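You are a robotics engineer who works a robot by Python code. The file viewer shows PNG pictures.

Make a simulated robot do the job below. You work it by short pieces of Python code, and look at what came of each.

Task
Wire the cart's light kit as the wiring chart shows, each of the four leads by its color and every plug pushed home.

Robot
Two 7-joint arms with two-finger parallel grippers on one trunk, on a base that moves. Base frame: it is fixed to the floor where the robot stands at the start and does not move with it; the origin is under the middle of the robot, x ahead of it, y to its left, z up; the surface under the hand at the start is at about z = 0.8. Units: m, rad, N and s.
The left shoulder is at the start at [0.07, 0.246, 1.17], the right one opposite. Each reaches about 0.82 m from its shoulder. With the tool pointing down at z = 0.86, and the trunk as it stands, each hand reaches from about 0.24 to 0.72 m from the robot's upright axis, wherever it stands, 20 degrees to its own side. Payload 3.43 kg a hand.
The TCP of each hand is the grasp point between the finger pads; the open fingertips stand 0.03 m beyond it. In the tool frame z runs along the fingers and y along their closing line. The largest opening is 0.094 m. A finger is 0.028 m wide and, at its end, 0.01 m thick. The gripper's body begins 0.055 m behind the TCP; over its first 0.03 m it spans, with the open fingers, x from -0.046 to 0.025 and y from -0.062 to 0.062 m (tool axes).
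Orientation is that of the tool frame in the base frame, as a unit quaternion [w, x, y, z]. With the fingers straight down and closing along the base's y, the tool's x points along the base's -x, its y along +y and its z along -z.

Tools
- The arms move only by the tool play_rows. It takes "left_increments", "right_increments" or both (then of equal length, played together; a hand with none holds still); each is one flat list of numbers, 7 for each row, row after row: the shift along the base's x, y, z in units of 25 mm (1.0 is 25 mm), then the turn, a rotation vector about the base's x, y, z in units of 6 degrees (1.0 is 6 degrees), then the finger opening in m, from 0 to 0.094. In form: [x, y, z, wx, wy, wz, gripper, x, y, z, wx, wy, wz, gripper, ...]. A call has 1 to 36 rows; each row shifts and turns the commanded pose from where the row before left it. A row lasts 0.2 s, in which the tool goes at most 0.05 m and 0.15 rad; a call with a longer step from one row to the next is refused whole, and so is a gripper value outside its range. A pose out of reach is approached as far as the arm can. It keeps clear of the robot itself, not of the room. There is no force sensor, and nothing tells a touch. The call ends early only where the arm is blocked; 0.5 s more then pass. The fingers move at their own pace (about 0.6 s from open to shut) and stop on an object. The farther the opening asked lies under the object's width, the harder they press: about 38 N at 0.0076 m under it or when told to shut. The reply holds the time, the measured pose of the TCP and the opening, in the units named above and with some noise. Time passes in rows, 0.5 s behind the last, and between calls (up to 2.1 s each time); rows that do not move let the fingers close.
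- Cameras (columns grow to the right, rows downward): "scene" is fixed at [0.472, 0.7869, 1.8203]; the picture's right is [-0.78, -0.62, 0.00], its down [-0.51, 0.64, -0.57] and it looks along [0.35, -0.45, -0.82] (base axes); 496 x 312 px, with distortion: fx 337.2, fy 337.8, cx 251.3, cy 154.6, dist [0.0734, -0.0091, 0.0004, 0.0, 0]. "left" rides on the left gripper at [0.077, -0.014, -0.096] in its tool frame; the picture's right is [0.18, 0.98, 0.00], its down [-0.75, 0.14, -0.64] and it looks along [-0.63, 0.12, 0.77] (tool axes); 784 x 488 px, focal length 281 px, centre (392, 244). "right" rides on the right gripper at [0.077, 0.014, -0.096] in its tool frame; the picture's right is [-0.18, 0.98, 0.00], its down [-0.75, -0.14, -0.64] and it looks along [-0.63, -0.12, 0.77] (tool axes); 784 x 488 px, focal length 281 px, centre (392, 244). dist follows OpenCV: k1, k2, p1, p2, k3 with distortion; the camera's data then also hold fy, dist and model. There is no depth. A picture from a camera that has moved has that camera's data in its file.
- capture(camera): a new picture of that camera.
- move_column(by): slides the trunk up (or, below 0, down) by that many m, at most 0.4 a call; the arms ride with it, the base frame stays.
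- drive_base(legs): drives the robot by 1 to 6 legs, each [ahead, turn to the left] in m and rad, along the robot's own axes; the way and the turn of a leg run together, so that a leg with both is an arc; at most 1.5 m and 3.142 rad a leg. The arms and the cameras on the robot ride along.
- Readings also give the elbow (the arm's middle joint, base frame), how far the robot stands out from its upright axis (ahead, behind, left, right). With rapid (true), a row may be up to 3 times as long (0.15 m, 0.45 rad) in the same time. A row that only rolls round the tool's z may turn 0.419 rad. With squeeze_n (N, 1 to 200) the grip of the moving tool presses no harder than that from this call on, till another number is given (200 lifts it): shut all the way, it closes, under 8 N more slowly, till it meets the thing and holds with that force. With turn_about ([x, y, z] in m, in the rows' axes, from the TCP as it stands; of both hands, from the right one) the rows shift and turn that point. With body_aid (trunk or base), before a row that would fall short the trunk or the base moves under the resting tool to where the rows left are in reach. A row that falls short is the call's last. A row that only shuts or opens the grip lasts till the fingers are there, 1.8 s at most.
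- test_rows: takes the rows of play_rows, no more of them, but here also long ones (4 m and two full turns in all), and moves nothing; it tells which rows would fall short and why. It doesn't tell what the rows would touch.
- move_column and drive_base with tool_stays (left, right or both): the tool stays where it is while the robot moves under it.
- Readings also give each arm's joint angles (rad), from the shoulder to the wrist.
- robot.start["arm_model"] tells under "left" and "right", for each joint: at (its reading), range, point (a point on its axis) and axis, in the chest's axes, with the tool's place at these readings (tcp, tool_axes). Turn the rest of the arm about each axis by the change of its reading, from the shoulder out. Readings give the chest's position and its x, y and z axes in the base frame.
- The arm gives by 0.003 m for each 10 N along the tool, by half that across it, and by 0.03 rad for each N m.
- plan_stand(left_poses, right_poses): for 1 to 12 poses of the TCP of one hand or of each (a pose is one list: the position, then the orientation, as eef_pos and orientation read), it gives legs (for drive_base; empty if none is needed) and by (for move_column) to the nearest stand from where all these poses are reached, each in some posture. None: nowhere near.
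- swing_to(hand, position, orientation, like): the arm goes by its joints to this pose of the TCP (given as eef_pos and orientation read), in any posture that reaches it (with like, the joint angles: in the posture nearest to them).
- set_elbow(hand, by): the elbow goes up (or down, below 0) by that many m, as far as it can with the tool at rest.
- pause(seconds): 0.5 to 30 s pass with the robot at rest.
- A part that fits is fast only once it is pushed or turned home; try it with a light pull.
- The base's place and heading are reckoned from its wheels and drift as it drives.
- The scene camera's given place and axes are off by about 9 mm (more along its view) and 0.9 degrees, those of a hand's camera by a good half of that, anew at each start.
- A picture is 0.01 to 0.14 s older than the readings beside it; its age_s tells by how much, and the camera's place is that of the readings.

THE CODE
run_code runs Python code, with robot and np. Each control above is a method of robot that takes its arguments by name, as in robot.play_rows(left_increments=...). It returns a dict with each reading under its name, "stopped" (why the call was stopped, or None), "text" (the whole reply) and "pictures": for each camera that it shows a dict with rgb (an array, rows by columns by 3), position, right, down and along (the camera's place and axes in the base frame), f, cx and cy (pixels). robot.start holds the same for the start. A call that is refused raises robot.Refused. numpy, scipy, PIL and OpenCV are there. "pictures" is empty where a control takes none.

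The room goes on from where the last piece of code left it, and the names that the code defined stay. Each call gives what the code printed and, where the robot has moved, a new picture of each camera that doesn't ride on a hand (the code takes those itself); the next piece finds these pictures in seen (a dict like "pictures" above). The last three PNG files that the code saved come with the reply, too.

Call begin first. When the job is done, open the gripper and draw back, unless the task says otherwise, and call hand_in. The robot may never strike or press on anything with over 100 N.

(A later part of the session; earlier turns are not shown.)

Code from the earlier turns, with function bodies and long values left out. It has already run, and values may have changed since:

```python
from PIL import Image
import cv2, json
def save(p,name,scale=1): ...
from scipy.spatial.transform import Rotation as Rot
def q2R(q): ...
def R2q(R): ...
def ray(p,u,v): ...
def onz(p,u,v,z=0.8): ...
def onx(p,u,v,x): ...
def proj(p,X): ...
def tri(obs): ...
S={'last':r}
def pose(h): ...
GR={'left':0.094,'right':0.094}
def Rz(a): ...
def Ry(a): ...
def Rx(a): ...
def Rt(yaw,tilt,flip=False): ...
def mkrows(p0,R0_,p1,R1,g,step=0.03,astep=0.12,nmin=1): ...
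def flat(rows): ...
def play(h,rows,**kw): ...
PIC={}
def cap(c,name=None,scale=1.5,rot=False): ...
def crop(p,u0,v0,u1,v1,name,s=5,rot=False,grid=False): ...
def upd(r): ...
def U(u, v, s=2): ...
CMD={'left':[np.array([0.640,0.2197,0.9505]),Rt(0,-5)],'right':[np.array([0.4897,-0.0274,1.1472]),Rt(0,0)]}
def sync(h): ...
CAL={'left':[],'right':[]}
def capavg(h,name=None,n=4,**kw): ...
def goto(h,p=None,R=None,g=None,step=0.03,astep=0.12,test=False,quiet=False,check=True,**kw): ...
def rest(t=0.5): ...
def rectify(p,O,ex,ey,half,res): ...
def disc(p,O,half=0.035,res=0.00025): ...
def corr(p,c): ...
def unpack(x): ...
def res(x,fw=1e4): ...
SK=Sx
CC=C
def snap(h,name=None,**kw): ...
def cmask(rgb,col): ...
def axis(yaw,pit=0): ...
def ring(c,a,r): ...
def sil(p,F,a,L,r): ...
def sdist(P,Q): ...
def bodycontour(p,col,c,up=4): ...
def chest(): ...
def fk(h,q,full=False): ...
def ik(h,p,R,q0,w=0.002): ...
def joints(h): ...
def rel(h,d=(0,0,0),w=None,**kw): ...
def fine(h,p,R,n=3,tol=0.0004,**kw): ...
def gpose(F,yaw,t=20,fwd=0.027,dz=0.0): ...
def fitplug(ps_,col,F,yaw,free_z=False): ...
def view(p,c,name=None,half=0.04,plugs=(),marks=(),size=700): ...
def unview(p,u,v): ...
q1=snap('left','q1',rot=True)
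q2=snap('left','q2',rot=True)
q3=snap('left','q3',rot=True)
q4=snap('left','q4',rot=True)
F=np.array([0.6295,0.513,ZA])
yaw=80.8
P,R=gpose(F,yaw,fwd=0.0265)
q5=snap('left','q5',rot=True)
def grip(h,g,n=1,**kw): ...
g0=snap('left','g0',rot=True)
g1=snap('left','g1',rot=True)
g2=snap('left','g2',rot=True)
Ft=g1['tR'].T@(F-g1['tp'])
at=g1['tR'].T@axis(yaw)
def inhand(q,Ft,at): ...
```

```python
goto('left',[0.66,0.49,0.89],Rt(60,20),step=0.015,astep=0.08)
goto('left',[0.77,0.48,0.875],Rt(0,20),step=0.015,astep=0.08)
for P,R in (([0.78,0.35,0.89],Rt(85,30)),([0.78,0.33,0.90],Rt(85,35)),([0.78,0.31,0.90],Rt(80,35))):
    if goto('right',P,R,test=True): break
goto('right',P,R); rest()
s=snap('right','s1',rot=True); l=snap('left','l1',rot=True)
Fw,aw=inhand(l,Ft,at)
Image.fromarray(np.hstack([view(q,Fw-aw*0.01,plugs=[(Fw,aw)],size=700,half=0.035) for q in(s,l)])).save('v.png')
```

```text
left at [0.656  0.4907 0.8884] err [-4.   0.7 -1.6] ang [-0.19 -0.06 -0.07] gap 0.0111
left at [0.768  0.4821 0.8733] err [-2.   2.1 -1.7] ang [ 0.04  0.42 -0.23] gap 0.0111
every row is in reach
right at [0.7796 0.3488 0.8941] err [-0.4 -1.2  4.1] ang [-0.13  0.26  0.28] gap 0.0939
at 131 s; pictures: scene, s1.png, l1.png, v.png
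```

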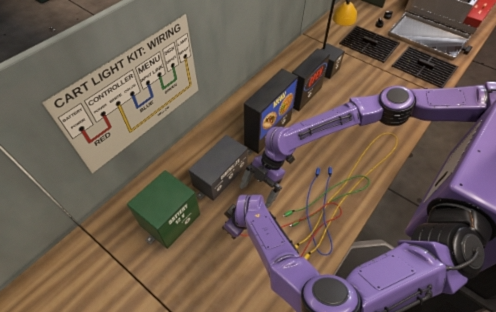

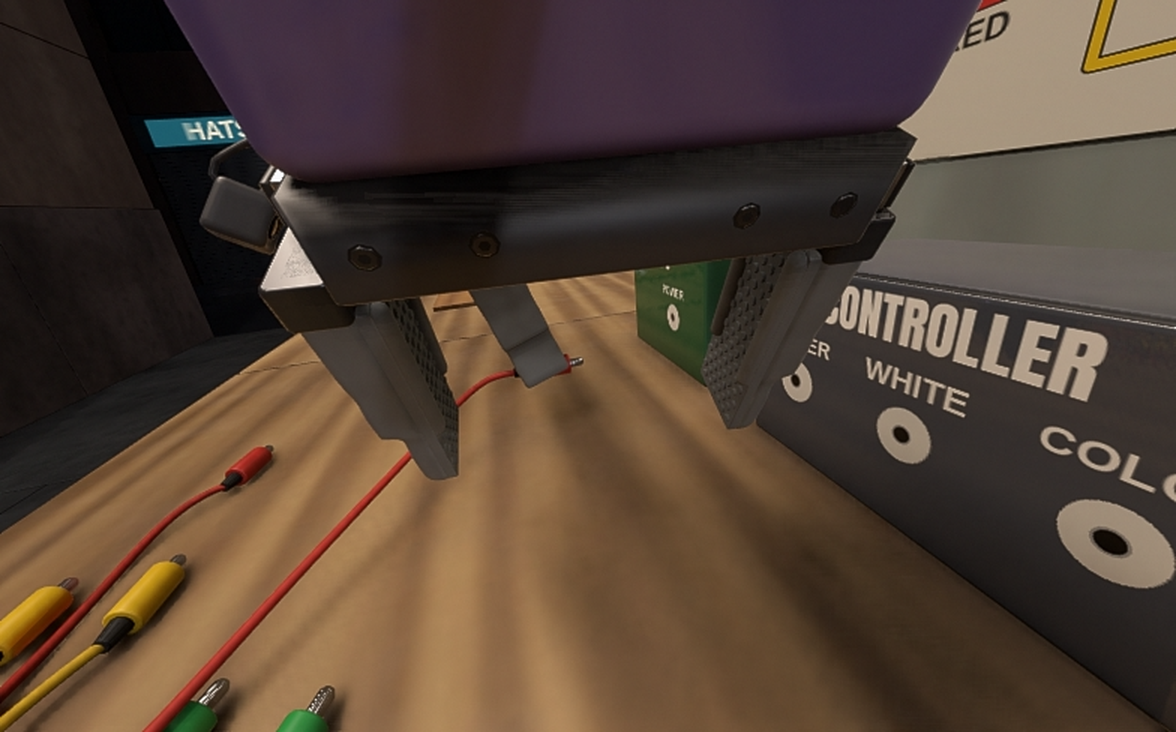

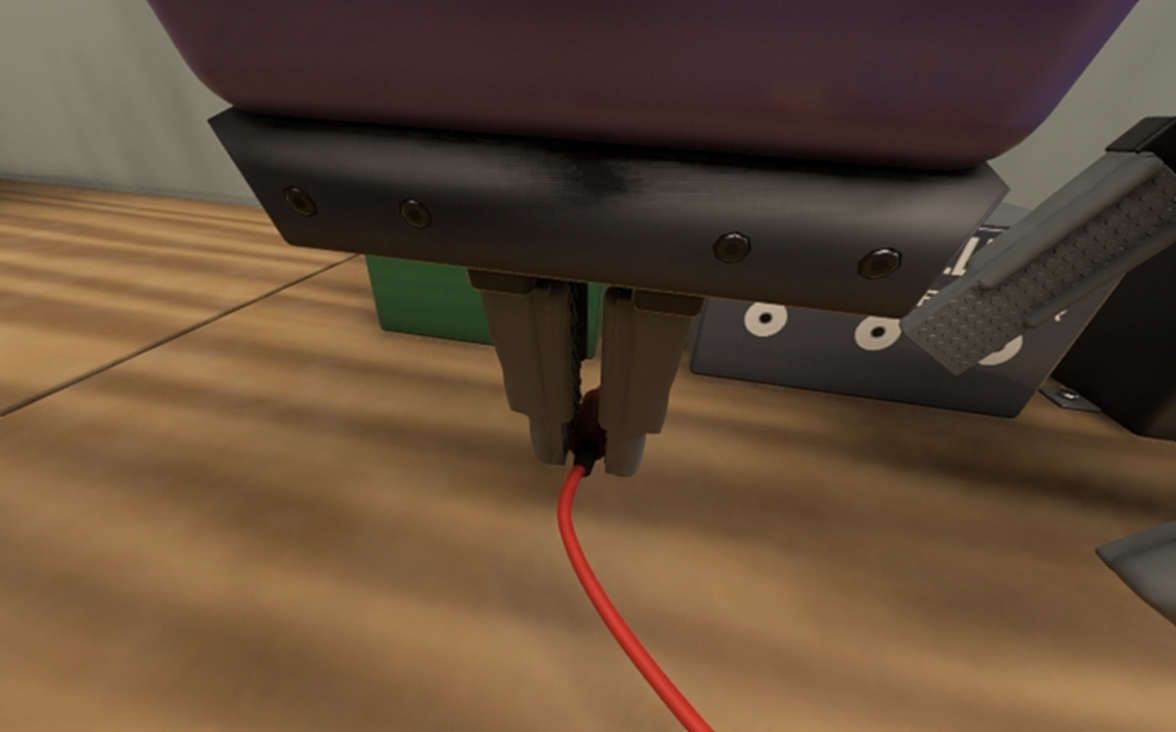

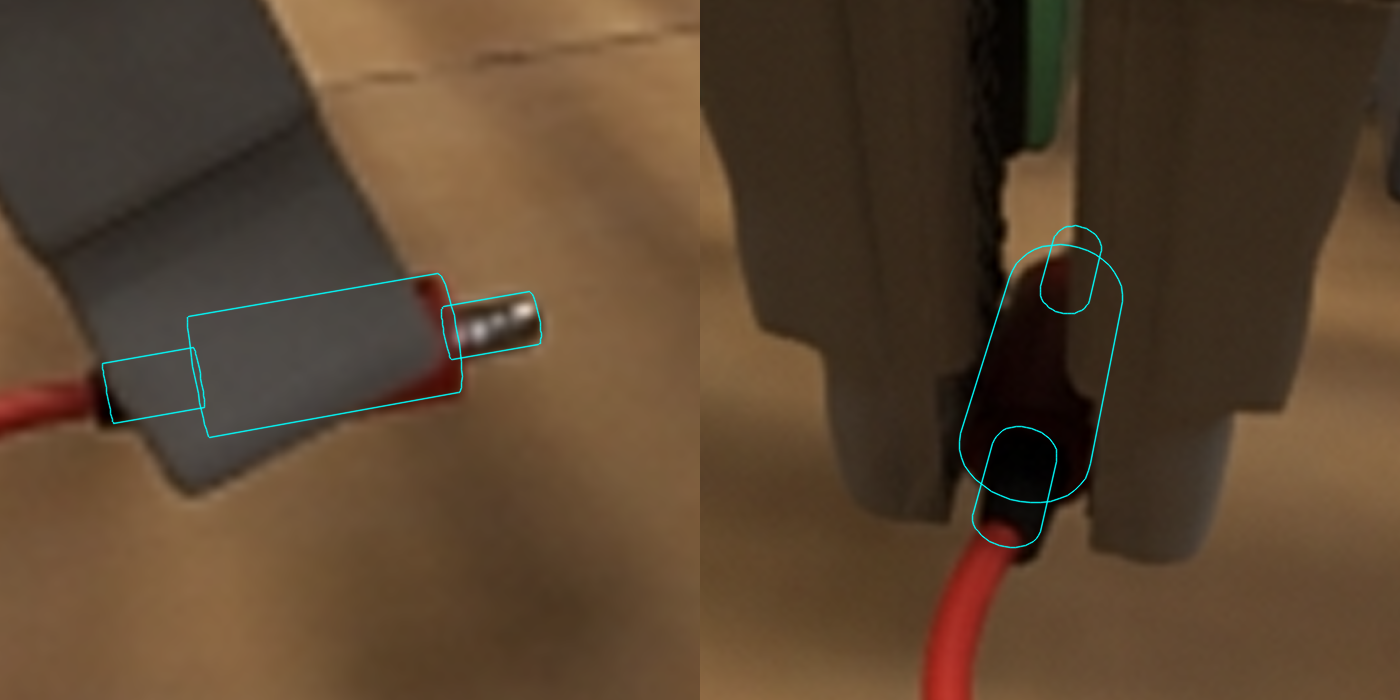

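```python
Ft=Ft+g1['tR'].T@np.array([0,0,-0.0006])
def tcp_for(Fw,Ft,at):
    # tool pose that puts the plug's front at Fw, pointing along +x
    t=np.degrees(np.arctan2(at[2],-at[0])); R=Rt(0,t); return np.array(Fw)-R@Ft,R
def both(h,k,tag='i',half=0.03):
    o='right' if h=='left' else 'left'
    l=snap(h,tag+'_own',rot=True); s=snap(o,tag+'_side',rot=True)
    Fw,aw=inhand(l,Ft,at); print('F-socket mm',np.round((Fw-SK[k])*1000,1),'axis',aw)
    mk=[SK[k]]+[SK[k]+0.0111*np.array([0,np.cos(a),np.sin(a)]) for a in np.arange(4)*np.pi/2]
    Image.fromarray(np.hstack([view(q,SK[k]-[0.012,0,0],plugs=[(Fw,aw)],marks=mk,size=760,half=half) for q in(s,l)])).save('v.png')
    return l,s
P,R=tcp_for(SK['bat']-[0.017,0,0],Ft,at); print(P)
goto('left',P-[0.025,0,0],R,step=0.015)
goto('right',[0.795,0.35,0.89],Rt(75,30))
fine('left',P-[0.008,0,0],R,n=1); fine('left',P,R,n=2,tol=0.0008); rest()
l,s=both('left','bat')
```

```text
[0.857  0.5513 0.8724]
left at [0.83   0.5532 0.8693] err [-2.   1.9 -3.1] ang [-0.09  0.02 -0.13] gap 0.0111
Traceback (most recent call last):
  File "code31", line 15, in <module>
    goto('right',[0.795,0.35,0.89],Rt(75,30))
    ~~~~^^^^^^^^^^^^^^^^^^^^^^^^^^^^^^^^^^^^^
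  File "code14", line 11, in goto
    if not ok: raise RuntimeError(t['text'])
               ^^^^^^^^^^^^^^^^^^^^^^^^^^^^^
RuntimeError: right hand would fall short: row 1, 2 (row 1: the arm would meet the robot's body; short by 0.004 m and 0.052 rad; the last pose is in reach with the trunk moved by -0.05 m; with body_aid the robot looks for a place from which the rows are in reach)
at 133 s; pictures: scene
```

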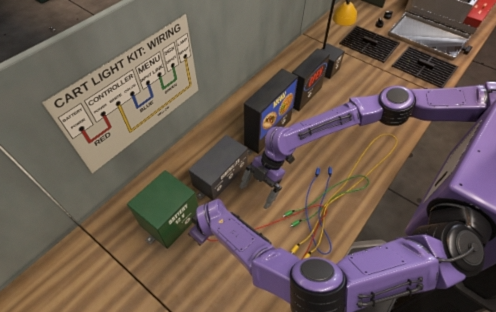

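```python
goto('right',[0.795,0.315,0.895],Rt(76,32))
fine('left',P-[0.008,0,0],R,n=1); fine('left',P,R,n=2,tol=0.0008); rest()
l,s=both('left','bat')
```

```text
right at [0.7954 0.3127 0.8977] err [ 0.4 -2.3  2.7] ang [-0.11 -0.15  0.43] gap 0.0939
left fine [0.8489 0.5516 0.8729] err [-0.1  0.3  0.5] ang [-0.09  0.02 -0.13] gap 0.0111
left fine [0.8562 0.5504 0.872 ] err [-0.8 -0.9 -0.4] ang [-0.09  0.15 -0.13] gap 0.0111
F-socket mm [-17.8  -1.1  -0.5] axis [ 1.     -0.0023 -0.0026]
at 137 s; pictures: scene, i_own.png, i_side.png, v.png
```

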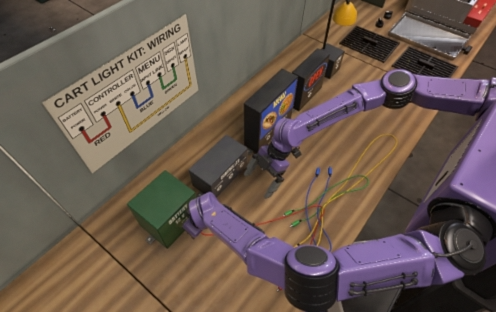

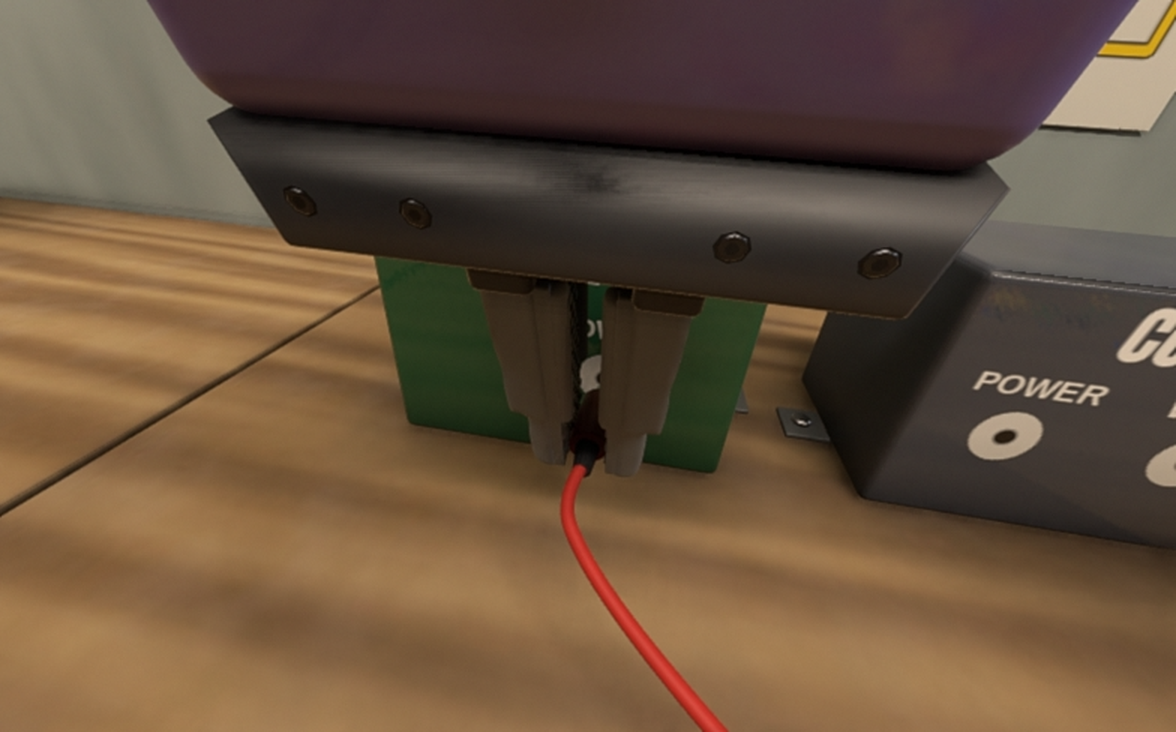

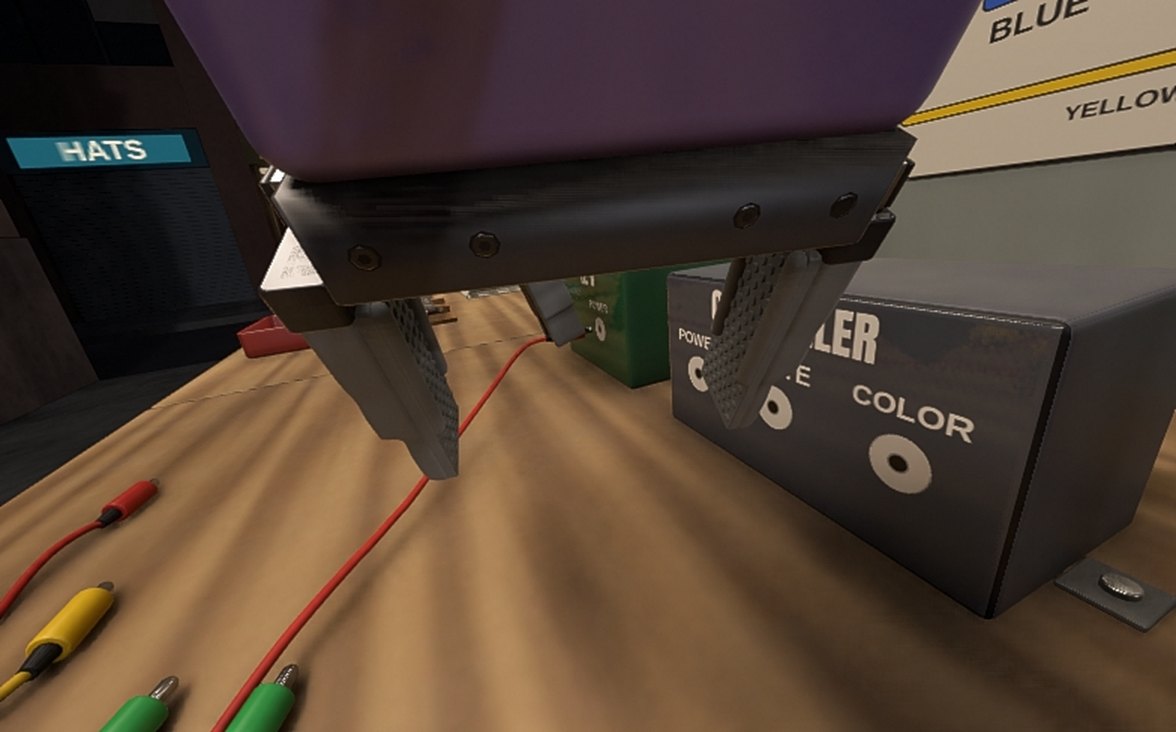

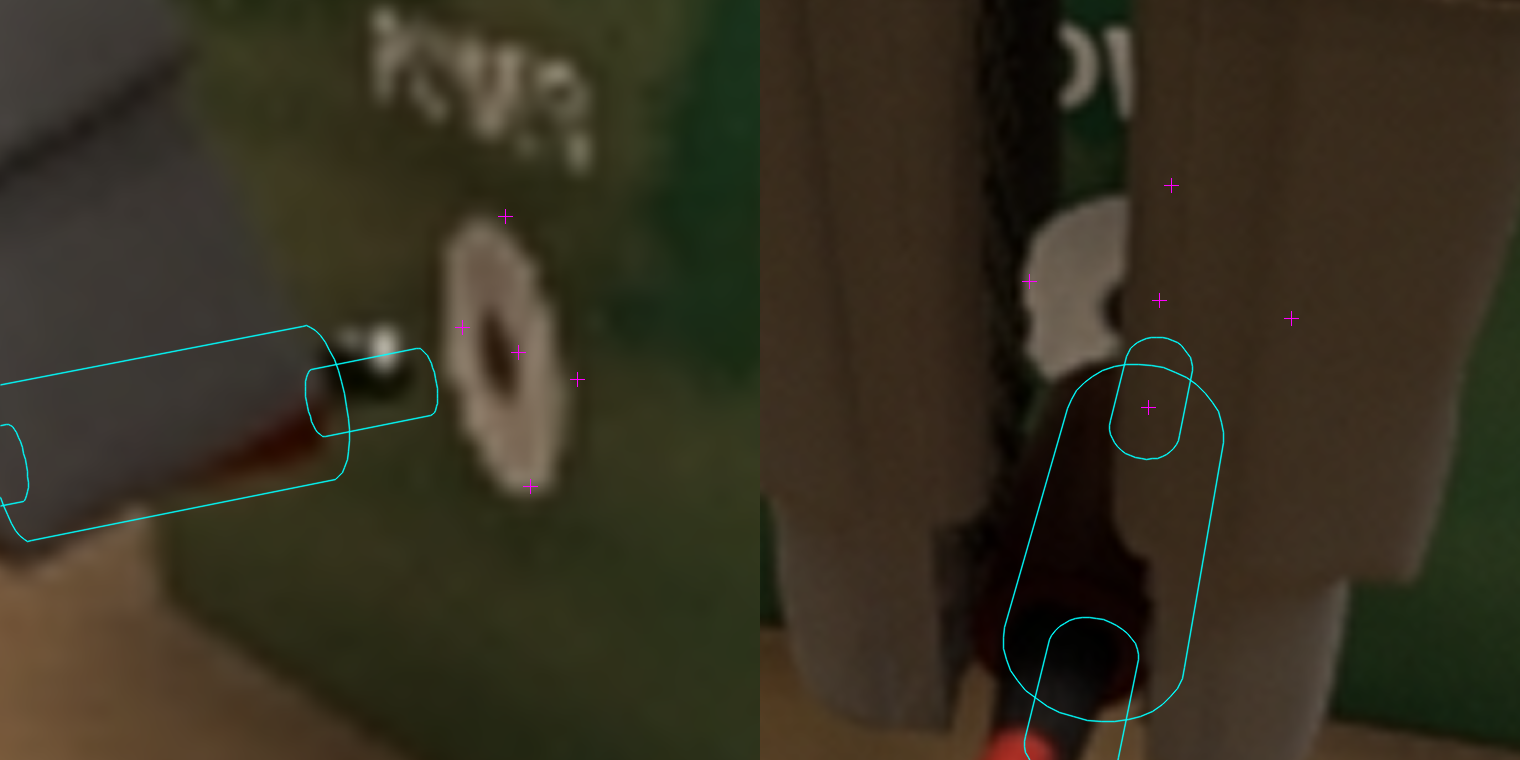

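```python
for q in CAL['left']+[x['raw'] for x in(q1,q2,q3,q4,q5,g0,g1,g2,PIC['l1'],l)]:
    print(np.round(q['tR'].T@(q['position']-q['tp'])*1000,2),q['tR'].T@q['along'],q['age_s'])
print(Ft,at)
for i in range(3):
    rest(); q=cap('left'); print(pose('left')[0],q['position'],np.round(q['tR'].T@(q['position']-q['tp'])*1000,2))
```

```text
[ 75.58 -15.2  -97.73] [-0.6317  0.1203  0.7658] 0.101
[ 75.69 -15.99 -97.29] [-0.6287  0.1218  0.768 ] 0.083
[ 74.76 -13.95 -96.39] [-0.6318  0.1161  0.7664] 0.097
[ 75.02 -15.33 -95.51] [-0.6322  0.1181  0.7658] 0.094
[ 76.21 -14.79 -98.89] [-0.6313  0.1168  0.7667] 0.076
[ 76.25 -15.19 -97.37] [-0.6322  0.1191  0.7656] 0.074
[ 75.81 -15.37 -96.55] [-0.6324  0.1183  0.7656] 0.105
[ 75.45 -15.13 -97.79] [-0.6322  0.1211  0.7652] 0.103
[ 75.68 -15.01 -97.37] [-0.6293  0.1161  0.7685] 0.102
[ 75.96 -14.69 -99.04] [-0.632   0.1183  0.766 ] 0.103
[ 77.25 -14.18 -97.17] [-0.6315  0.1164  0.7666] 0.102
[ 73.66 -14.69 -97.68] [-0.6298  0.1191  0.7677] 0.076
[ 74.68 -15.57 -97.96] [-0.6331  0.1175  0.7652] 0.098
[ 76.43 -13.97 -96.38] [-0.6302  0.1181  0.7674] 0.084
[ 76.28 -15.25 -97.37] [-0.6314  0.118   0.7664] 0.083
[ 77.05 -15.03 -96.19] [-0.6332  0.1164  0.7652] 0.098
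[ 76.05 -15.24 -97.11] [-0.6321  0.1158  0.7662] 0.08
[ 75.05 -15.08 -95.06] [-0.6307  0.1169  0.7671] 0.074
[ 75.38 -12.74 -96.07] [-0.6318  0.1182  0.766 ] 0.103
[-0.0168  0.      0.0341] [-0.942   0.      0.3355]
[0.8565 0.5505 0.8717] [0.7534 0.5381 0.9372] [ 75.16 -12.75 -96.24]
[0.8564 0.5504 0.8717] [0.7533 0.5381 0.9372] [ 75.41 -12.46 -96.07]
[0.8564 0.5505 0.8717] [0.7533 0.5381 0.9372] [ 75.41 -12.56 -96.07]
at 139 s; pictures: scene
```

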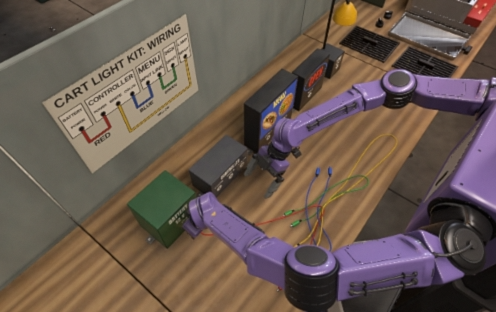

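```python
def camM(p):
    M=np.stack([p['right'],p['down'],p['along']],1); u,s_,vt=np.linalg.svd(M); return u@vt
MT={}
for h,L in (('left',CAL['left']+[x['raw'] for x in(q1,q2,q3,q4,q5,g0,g1,g2,PIC['l1'],l)]),('right',CAL['right']+[PIC[k]['raw'] for k in('n1','s1','i_side')])):
    pos=np.array([q['tR'].T@(q['position']-q['tp']) for q in L]); Rm=Rot.from_matrix([q['tR'].T@camM(q) for q in L]).mean().as_matrix()
    MT[h]=(pos.mean(0),Rm); print(h,pos.mean(0),pos.std(0))
def retool(q):
    p=q['raw']; pos,Rm=MT[q['hand']]; q['tR']=camM(p)@Rm.T; q['tp']=p['position']-q['tR']@pos; return q
def snap(h,name=None,**kw):
    p=cap(h,name,**kw); p['hand']=h; q=corr(p,CC[h]); q['raw']=p; retool(q)
    if name: PIC[name]=q
    return q
for q in (g0,g1,g2,PIC['l1'],l): retool(q)
F0,y0=fitplug([g0],'r',F,yaw)
print(g0['tR'].T@(F0-g0['tp']),g0['tR'].T@axis(y0))
Ft=np.array([-0.0165,0,0.0343]); at=np.array([-np.cos(np.radians(20)),0,np.sin(np.radians(20))])
def aim(q,k,Ft,at,half=0.02,res=0.00005):
    Fw,aw=inhand(q,Ft,at); A=Fw+aw*(SK[k][0]-Fw[0])/aw[0]
    im=rectify(q,A,[0,-1,0],[0,0,-1],half,res).copy(); n=im.shape[0]//2
    im=np.clip(255*(im/255.)**0.7,0,255).astype(np.uint8)
    for r_ in (0.0111,0.003): cv2.circle(im,(n,n),int(r_/res),(0,255,255),1,cv2.LINE_AA)
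    print('aim-socket',np.round((A-SK[k])*1000,1),'F dist',round((Fw-SK[k])[0]*1000,1))
    return im
Image.fromarray(np.hstack([view(q,inhand(q,Ft-at*0.013,at)[0],plugs=[inhand(q,Ft,at)],size=520,half=0.03) for q in(g1,g2,l)])).save('v.png')
Image.fromarray(aim(l,'bat',Ft,at)).save('aim.png')
```

```text
left [ 0.0757 -0.0149 -0.0971] [0.0008 0.0007 0.001 ]
right [ 0.0768  0.0143 -0.0966] [0.0004 0.0007 0.0008]
r F [0.6297 0.5132 0.8072] yaw 80.0 r 5.79 rms 1.13
[-0.0172  0.0002  0.0335] [-0.9413 -0.0185  0.3372]
aim-socket [ 0.   1.  -1.7] F dist -17.3
at 139 s; pictures: v.png, aim.png
```

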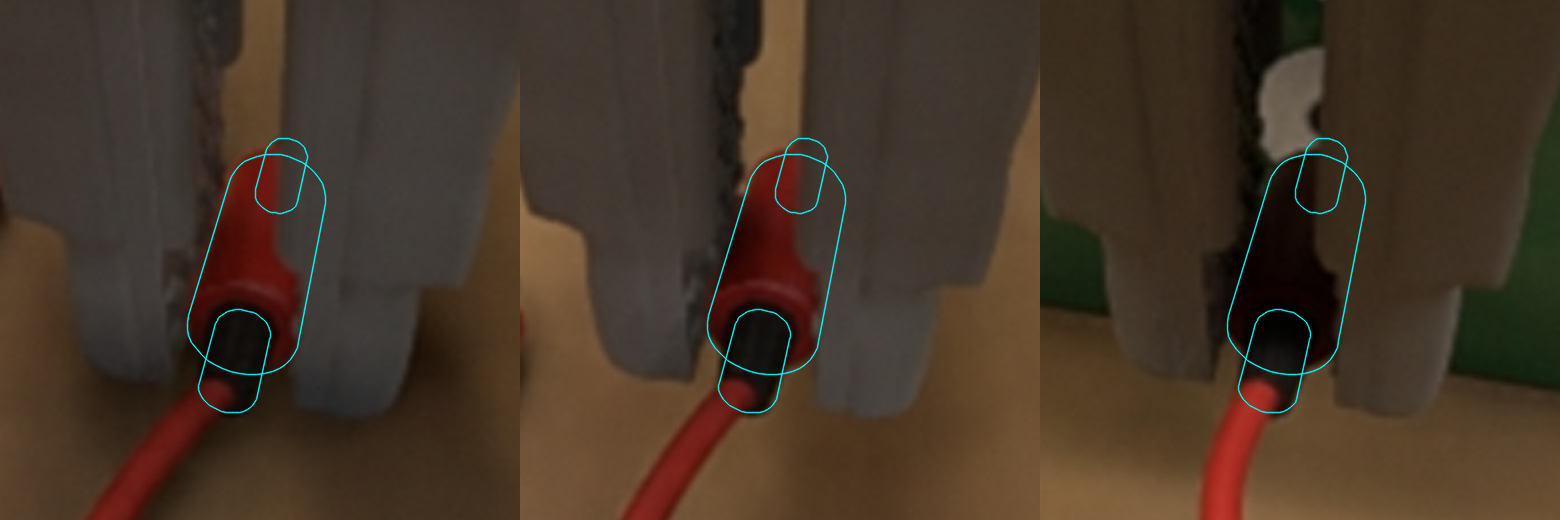

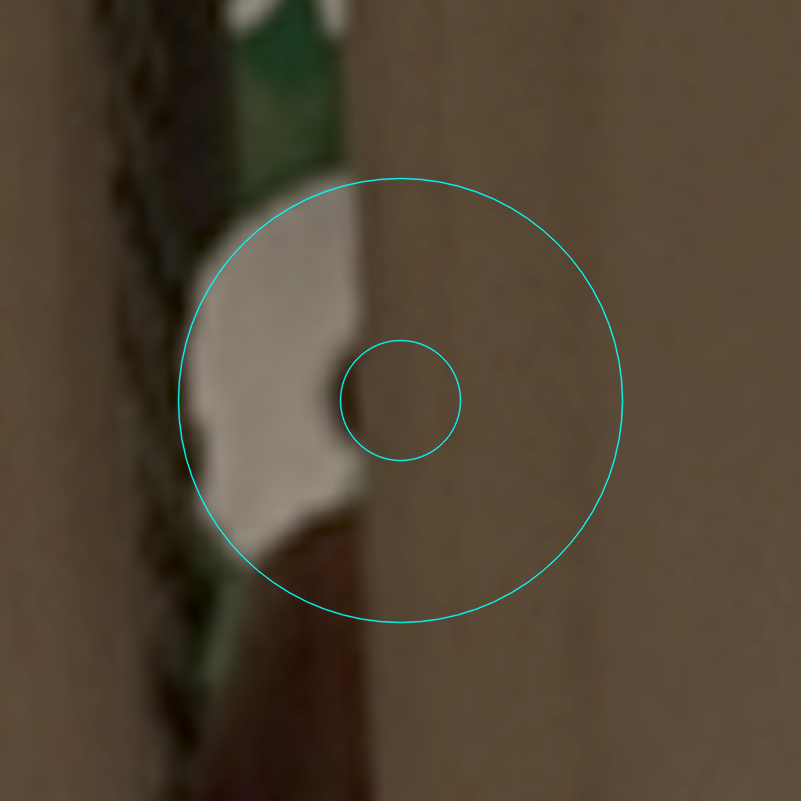

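```python
Ft=np.array([-0.0169,0,0.0336])
def both(h,k,tag='i',half=0.03,full=False):
    o='right' if h=='left' else 'left'
    l=snap(h,tag+'_own' if full else None,rot=True); s=snap(o,tag+'_side' if full else None,rot=True)
    Fw,aw=inhand(l,Ft,at); tp,tR=pose(h)
    print('F-socket mm cam',np.round((Fw-SK[k])*1000,1),'tcp',np.round((tp+tR@Ft-SK[k])*1000,1),'axis',aw,'lag',np.round((tp-CMD[h][0])*1000,1),'gap',S['last'][h+'_finger_gap'])
    mk=[SK[k]]+[SK[k]+0.0111*np.array([0,np.cos(a),np.sin(a)]) for a in np.arange(4)*np.pi/2]
    A=cv2.resize(aim(l,k,Ft,at),(520,520),interpolation=cv2.INTER_AREA)
    ims=[view(s,SK[k]-[0.012,0,0],size=520,half=half),view(l,Fw-aw*0.008,plugs=[(Fw,aw)],size=520,half=half),A]
    ims[:2]=[np.clip(255*(im/255.)**0.75,0,255).astype(np.uint8) for im in ims[:2]]
    Image.fromarray(np.hstack(ims)).save(tag+'.png')
    return l,s
rel('left',[0.007,0,-0.0005],step=0.002); l,s=both('left','bat','i1')
rel('left',[0.005,0,0],step=0.001); l,s=both('left','bat','i2')
```

```text
left at [0.865  0.5513 0.8712] err [-0.6  1.9 -1.6] ang [-0.28  0.33 -0.4 ] gap 0.0111
F-socket mm cam [-9.2  2.2 -1.3] tcp [-9.1 -0.1 -0.8] axis [ 0.9999 -0.0017 -0.0104] lag [-0.6  1.9 -1.6] gap 0.0111
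aim-socket [ 0.   2.2 -1.4] F dist -9.2
left at [0.8672 0.5513 0.8707] err [-3.4  1.9 -2.1] ang [-0.28  0.45 -0.4 ] gap 0.0111
F-socket mm cam [-8.1  1.4 -0.6] tcp [-7.  -0.1 -1.3] axis [ 0.9999 -0.0017 -0.0125] lag [-3.4  1.9 -2.1] gap 0.0111
aim-socket [ 0.   1.4 -0.7] F dist -8.1
at 141 s; pictures: scene, i1.png, i2.png
```

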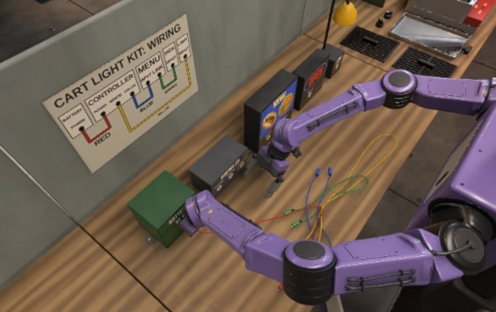

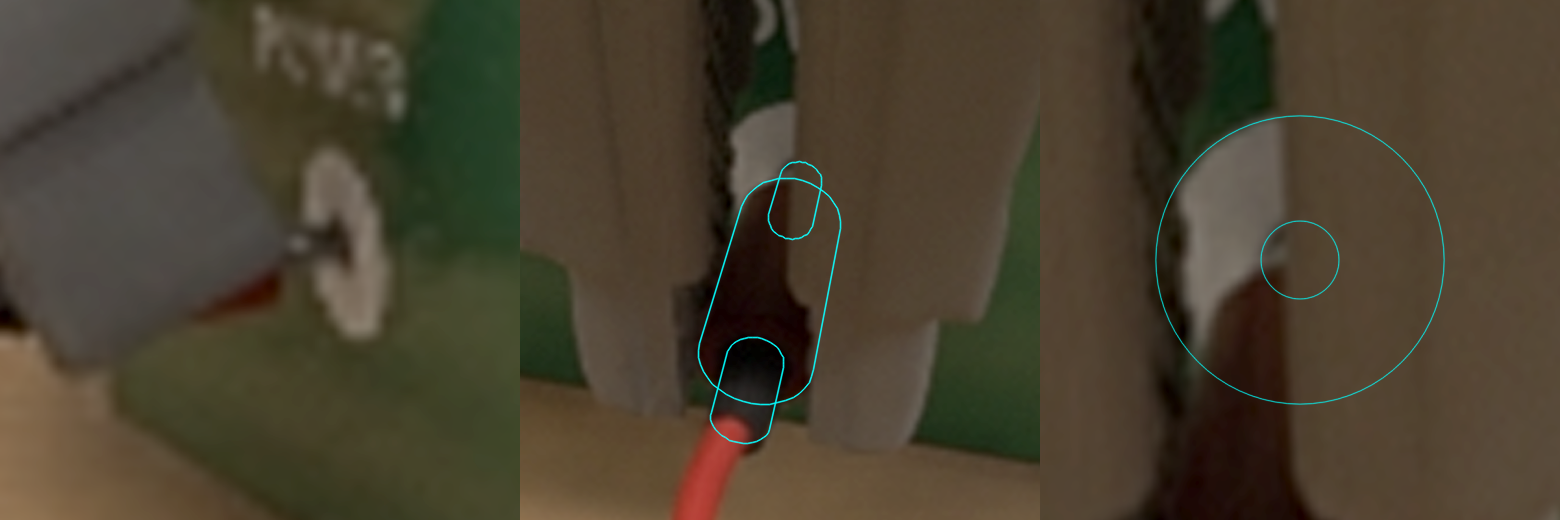

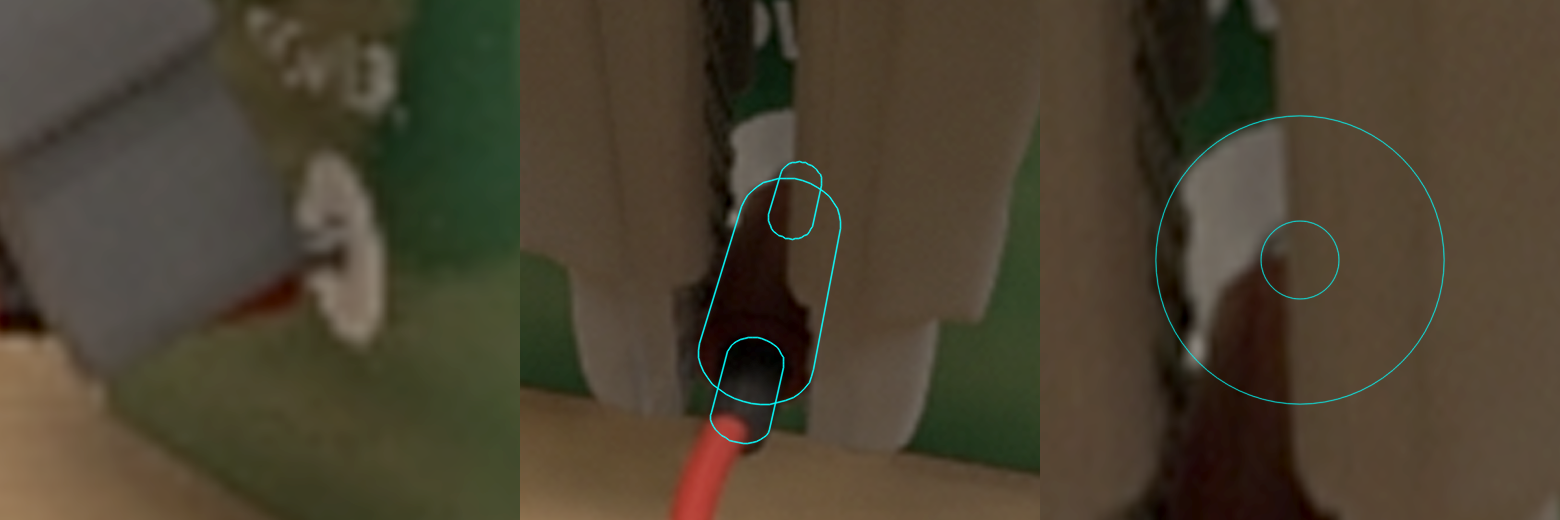

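```python
rel('left',[0.003,0,0],step=0.001,quiet=True); l,s=both('left','bat','i1')
rel('left',[0.003,0,0],step=0.001,quiet=True); l,s=both('left','bat','i2')
```

```text
F-socket mm cam [-4.8  1.5  0.2] tcp [-6.6 -0.2 -0.3] axis [ 0.9999 -0.0027 -0.0144] lag [-5.9  1.7 -1. ] gap 0.0111
aim-socket [0.  1.5 0.1] F dist -4.8
F-socket mm cam [-4.1  0.2 -1.4] tcp [-4.2  1.3 -1. ] axis [ 0.9998 -0.0063 -0.0169] lag [-6.4  3.2 -1.6] gap 0.0111
aim-socket [ 0.   0.2 -1.5] F dist -4.1
at 143 s; pictures: scene, i1.png, i2.png
```

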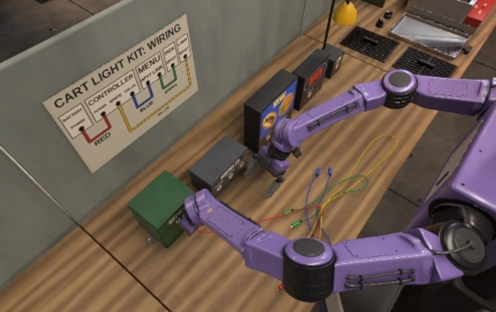

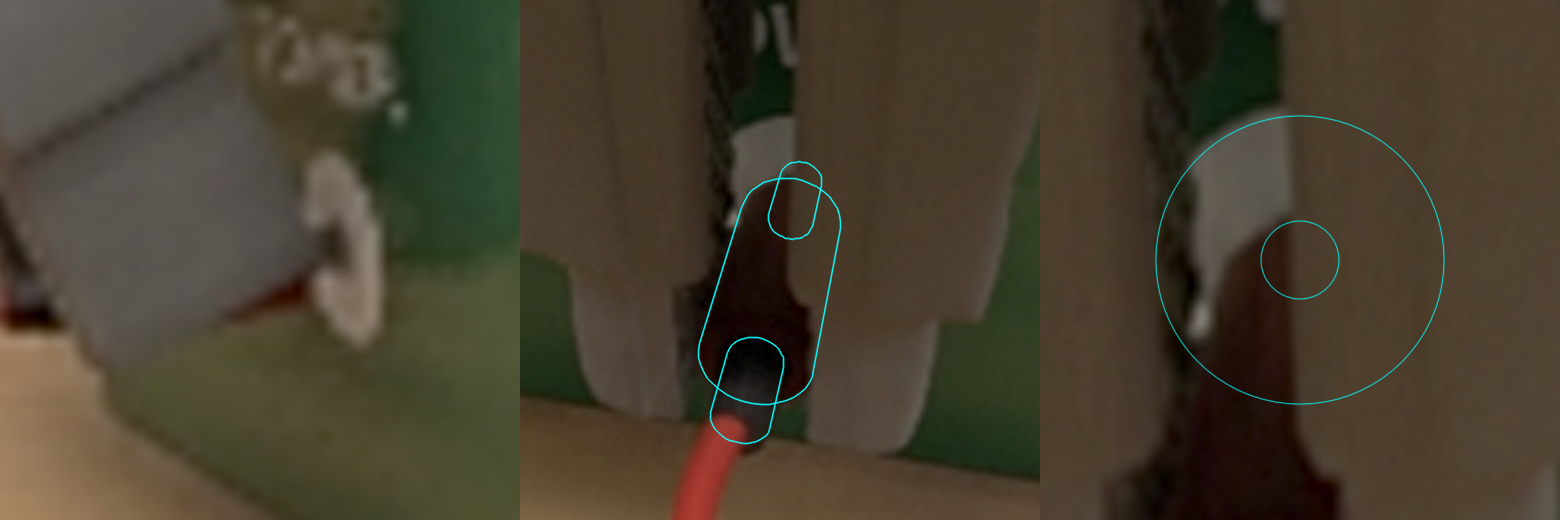

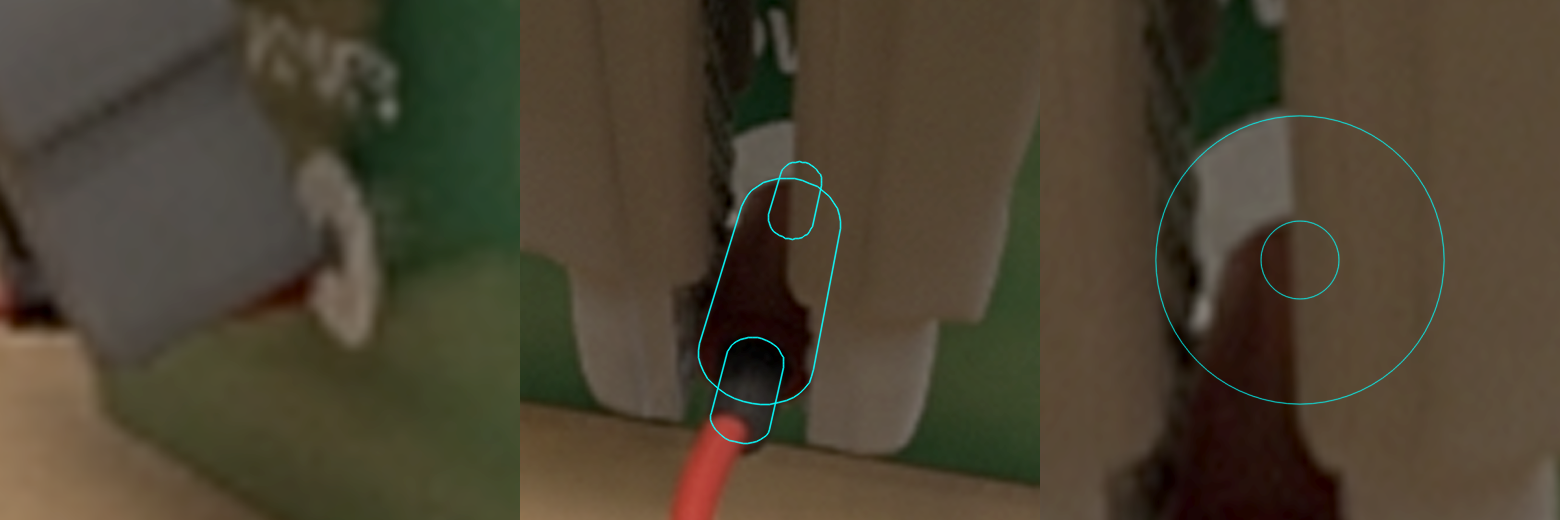

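```python
rel('left',[0.003,0,0],step=0.001,quiet=True); l,s=both('left','bat','i1')
rel('left',[0.003,0,0],step=0.001,quiet=True); l,s=both('left','bat','i2')
```

```text
F-socket mm cam [-0.4  1.2 -0.9] tcp [0.2 0.5 1.3] axis [ 0.9998 -0.0024 -0.0176] lag [-5.1  2.4  0.6] gap 0.0111
aim-socket [ 0.   1.2 -0.9] F dist -0.4
F-socket mm cam [ 0.1  1.3 -2. ] tcp [0.2 0.5 1.2] axis [ 0.9998 -0.0021 -0.0212] lag [-7.9  2.4  0.7] gap 0.0111
aim-socket [ 0.   1.3 -2. ] F dist 0.1
at 146 s; pictures: scene, i1.png, i2.png
```

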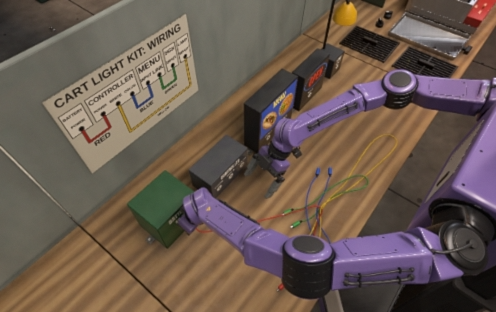

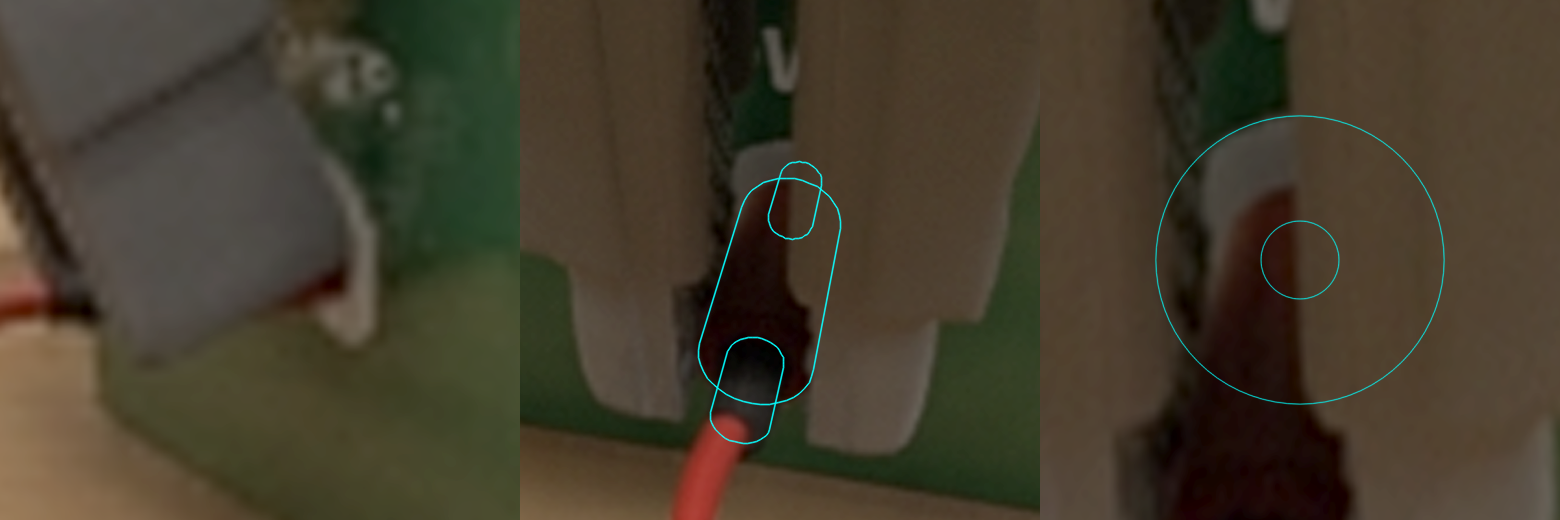

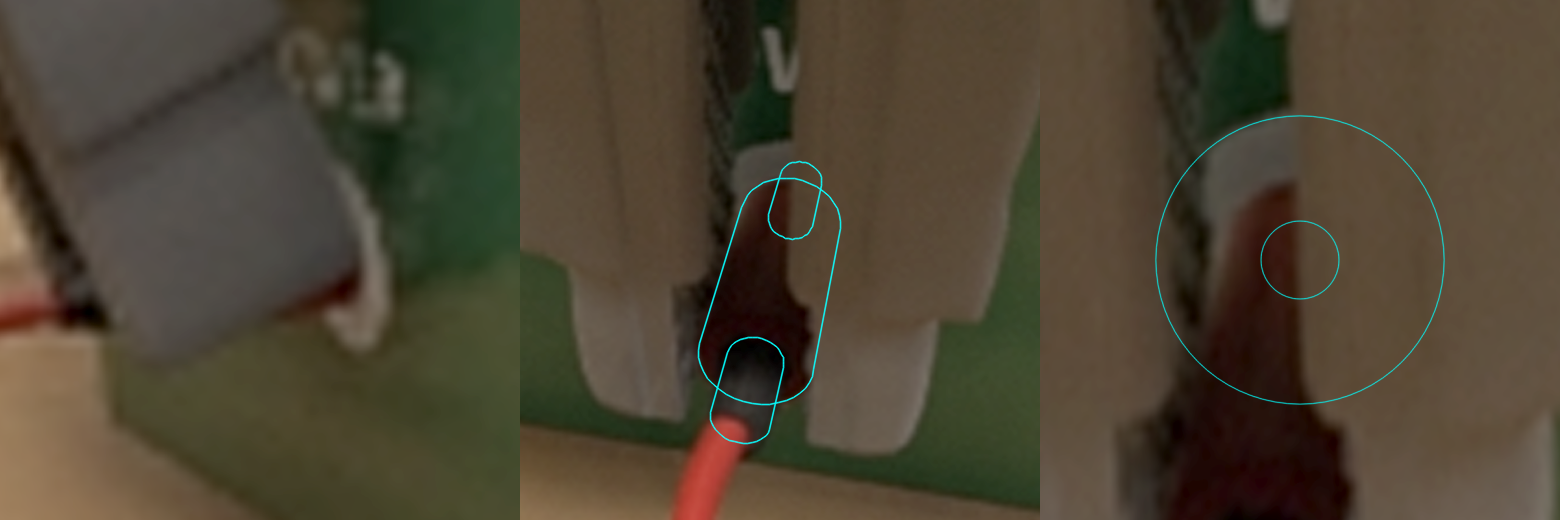

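```python
rel('left',[-0.008,0,0],step=0.002,quiet=True); l,s=both('left','bat','i1')
rel('left',[0.006,0,0],step=0.002,quiet=True); rel('left',[-0.003,0,0],step=0.002,quiet=True)
grip('left',0.034,2); l,s=both('left','bat','i2')
rel('left',[-0.035,0,0.035],step=0.01); rest(); l,s=both('left','bat','i3')
```

```text
F-socket mm cam [ 0.1 -0.1 -1. ] tcp [0.3 0.5 1.2] axis [ 1.     -0.0007 -0.0061] lag [-0.3  2.2  0.3] gap 0.0111
aim-socket [ 0.  -0.1 -1. ] F dist 0.1
left gap 0.0335 [0.8767 0.5502 0.8717]
F-socket mm cam [ 3.5 -1.  -1. ] tcp [ 2.6 -1.2 -0.3] axis [ 1.     -0.0022 -0.0096] lag [-0.9  0.8 -1.1] gap 0.0335
aim-socket [ 0. -1. -1.] F dist 3.5
left at [0.8416 0.5515 0.9058] err [-1.   2.1 -2. ] ang [-0.03  0.2  -0.47] gap 0.0335
F-socket mm cam [-33.4  -0.2  34.5] tcp [-32.6   0.2  33.8] axis [ 1.     -0.0011 -0.0074] lag [-1.1  2.3 -2.1] gap 0.0335
aim-socket [ 0.  -0.2 34.2] F dist -33.4
at 151 s; pictures: scene, i1.png, i2.png, i3.png
```

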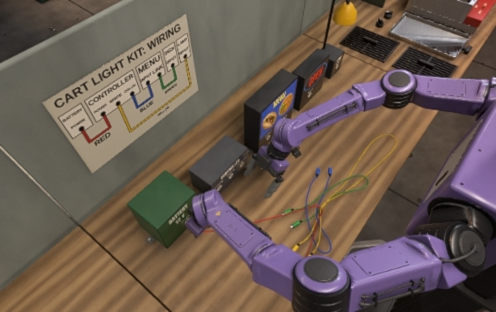

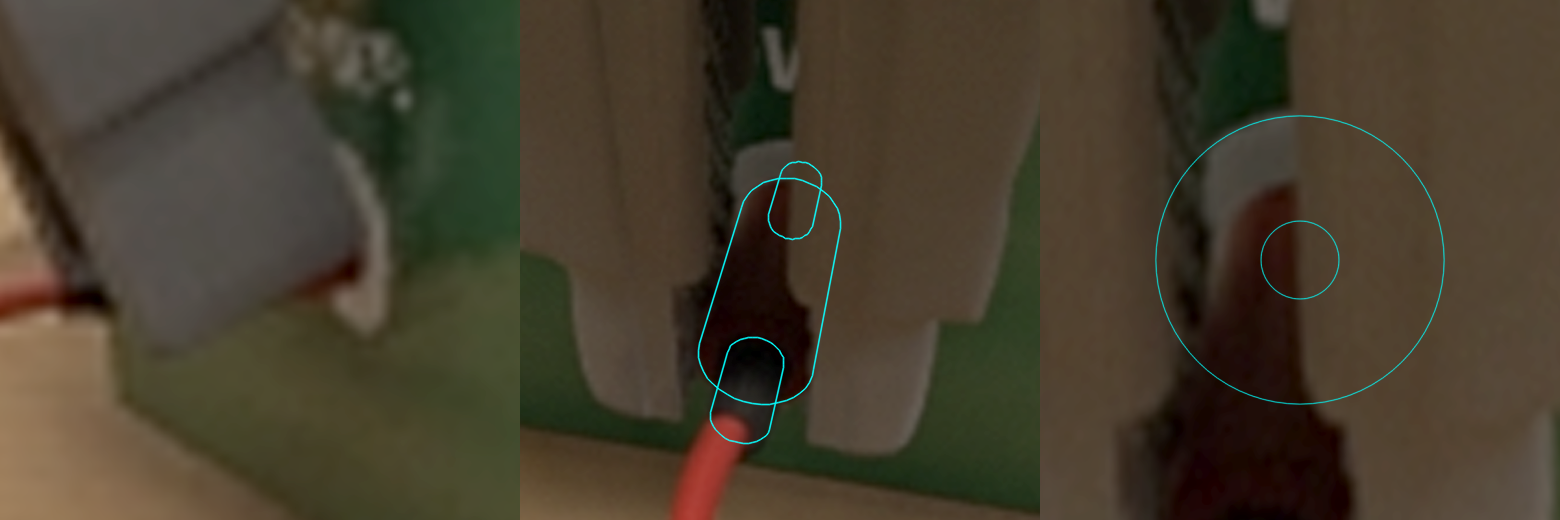

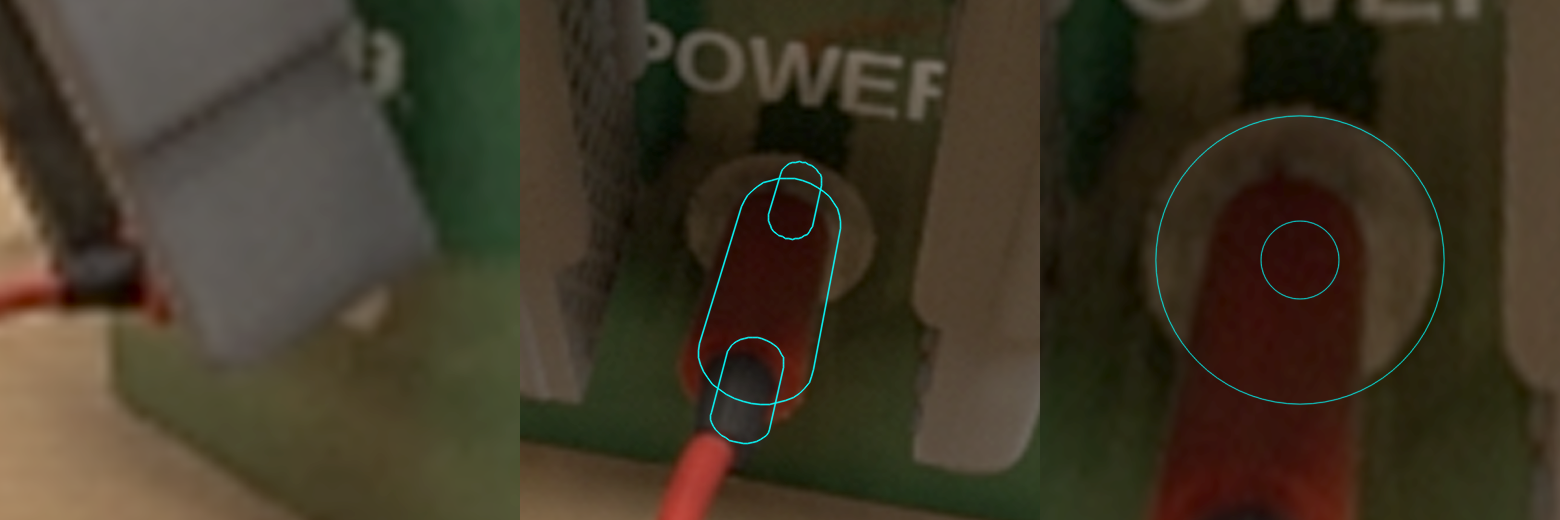

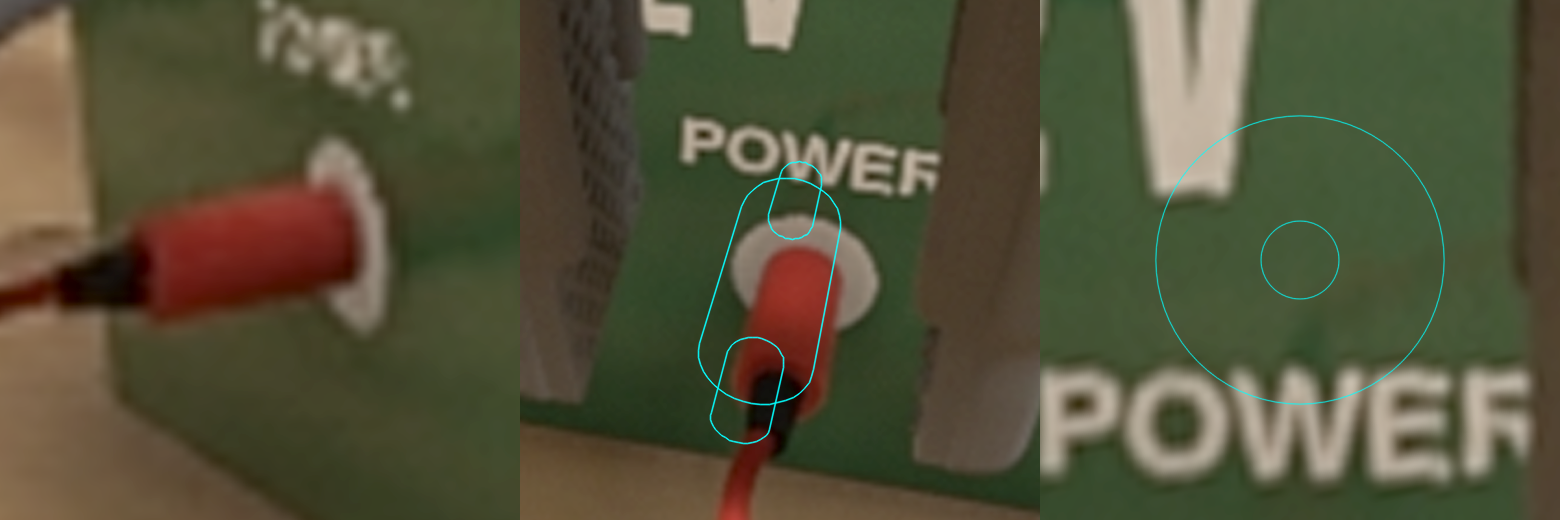

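```python
goto('right',[0.76,0.15,0.97],Rt(76,30))
goto('left',[0.78,0.55,0.96],Rt(0,20))
goto('left',[0.62,0.50,0.95],Rt(80,10)); rest()
o=snap('left','o1',rot=True); o2=snap('right','o2',rot=True); sc=cap('scene','sc',scale=3)
```

```text
right at [0.7586 0.1489 0.9711] err [-1.4 -1.1  1.1] ang [-0.37 -0.02  0.11] gap 0.0939
left at [0.7791 0.5532 0.9572] err [-0.9  3.2 -2.8] ang [-0.15 -0.04 -0.49] gap 0.0335
left at [0.6191 0.5021 0.949 ] err [-0.9  2.1 -1. ] ang [-0.15 -0.14 -0.36] gap 0.0335
at 158 s; pictures: scene, o1.png, o2.png, sc.png
```

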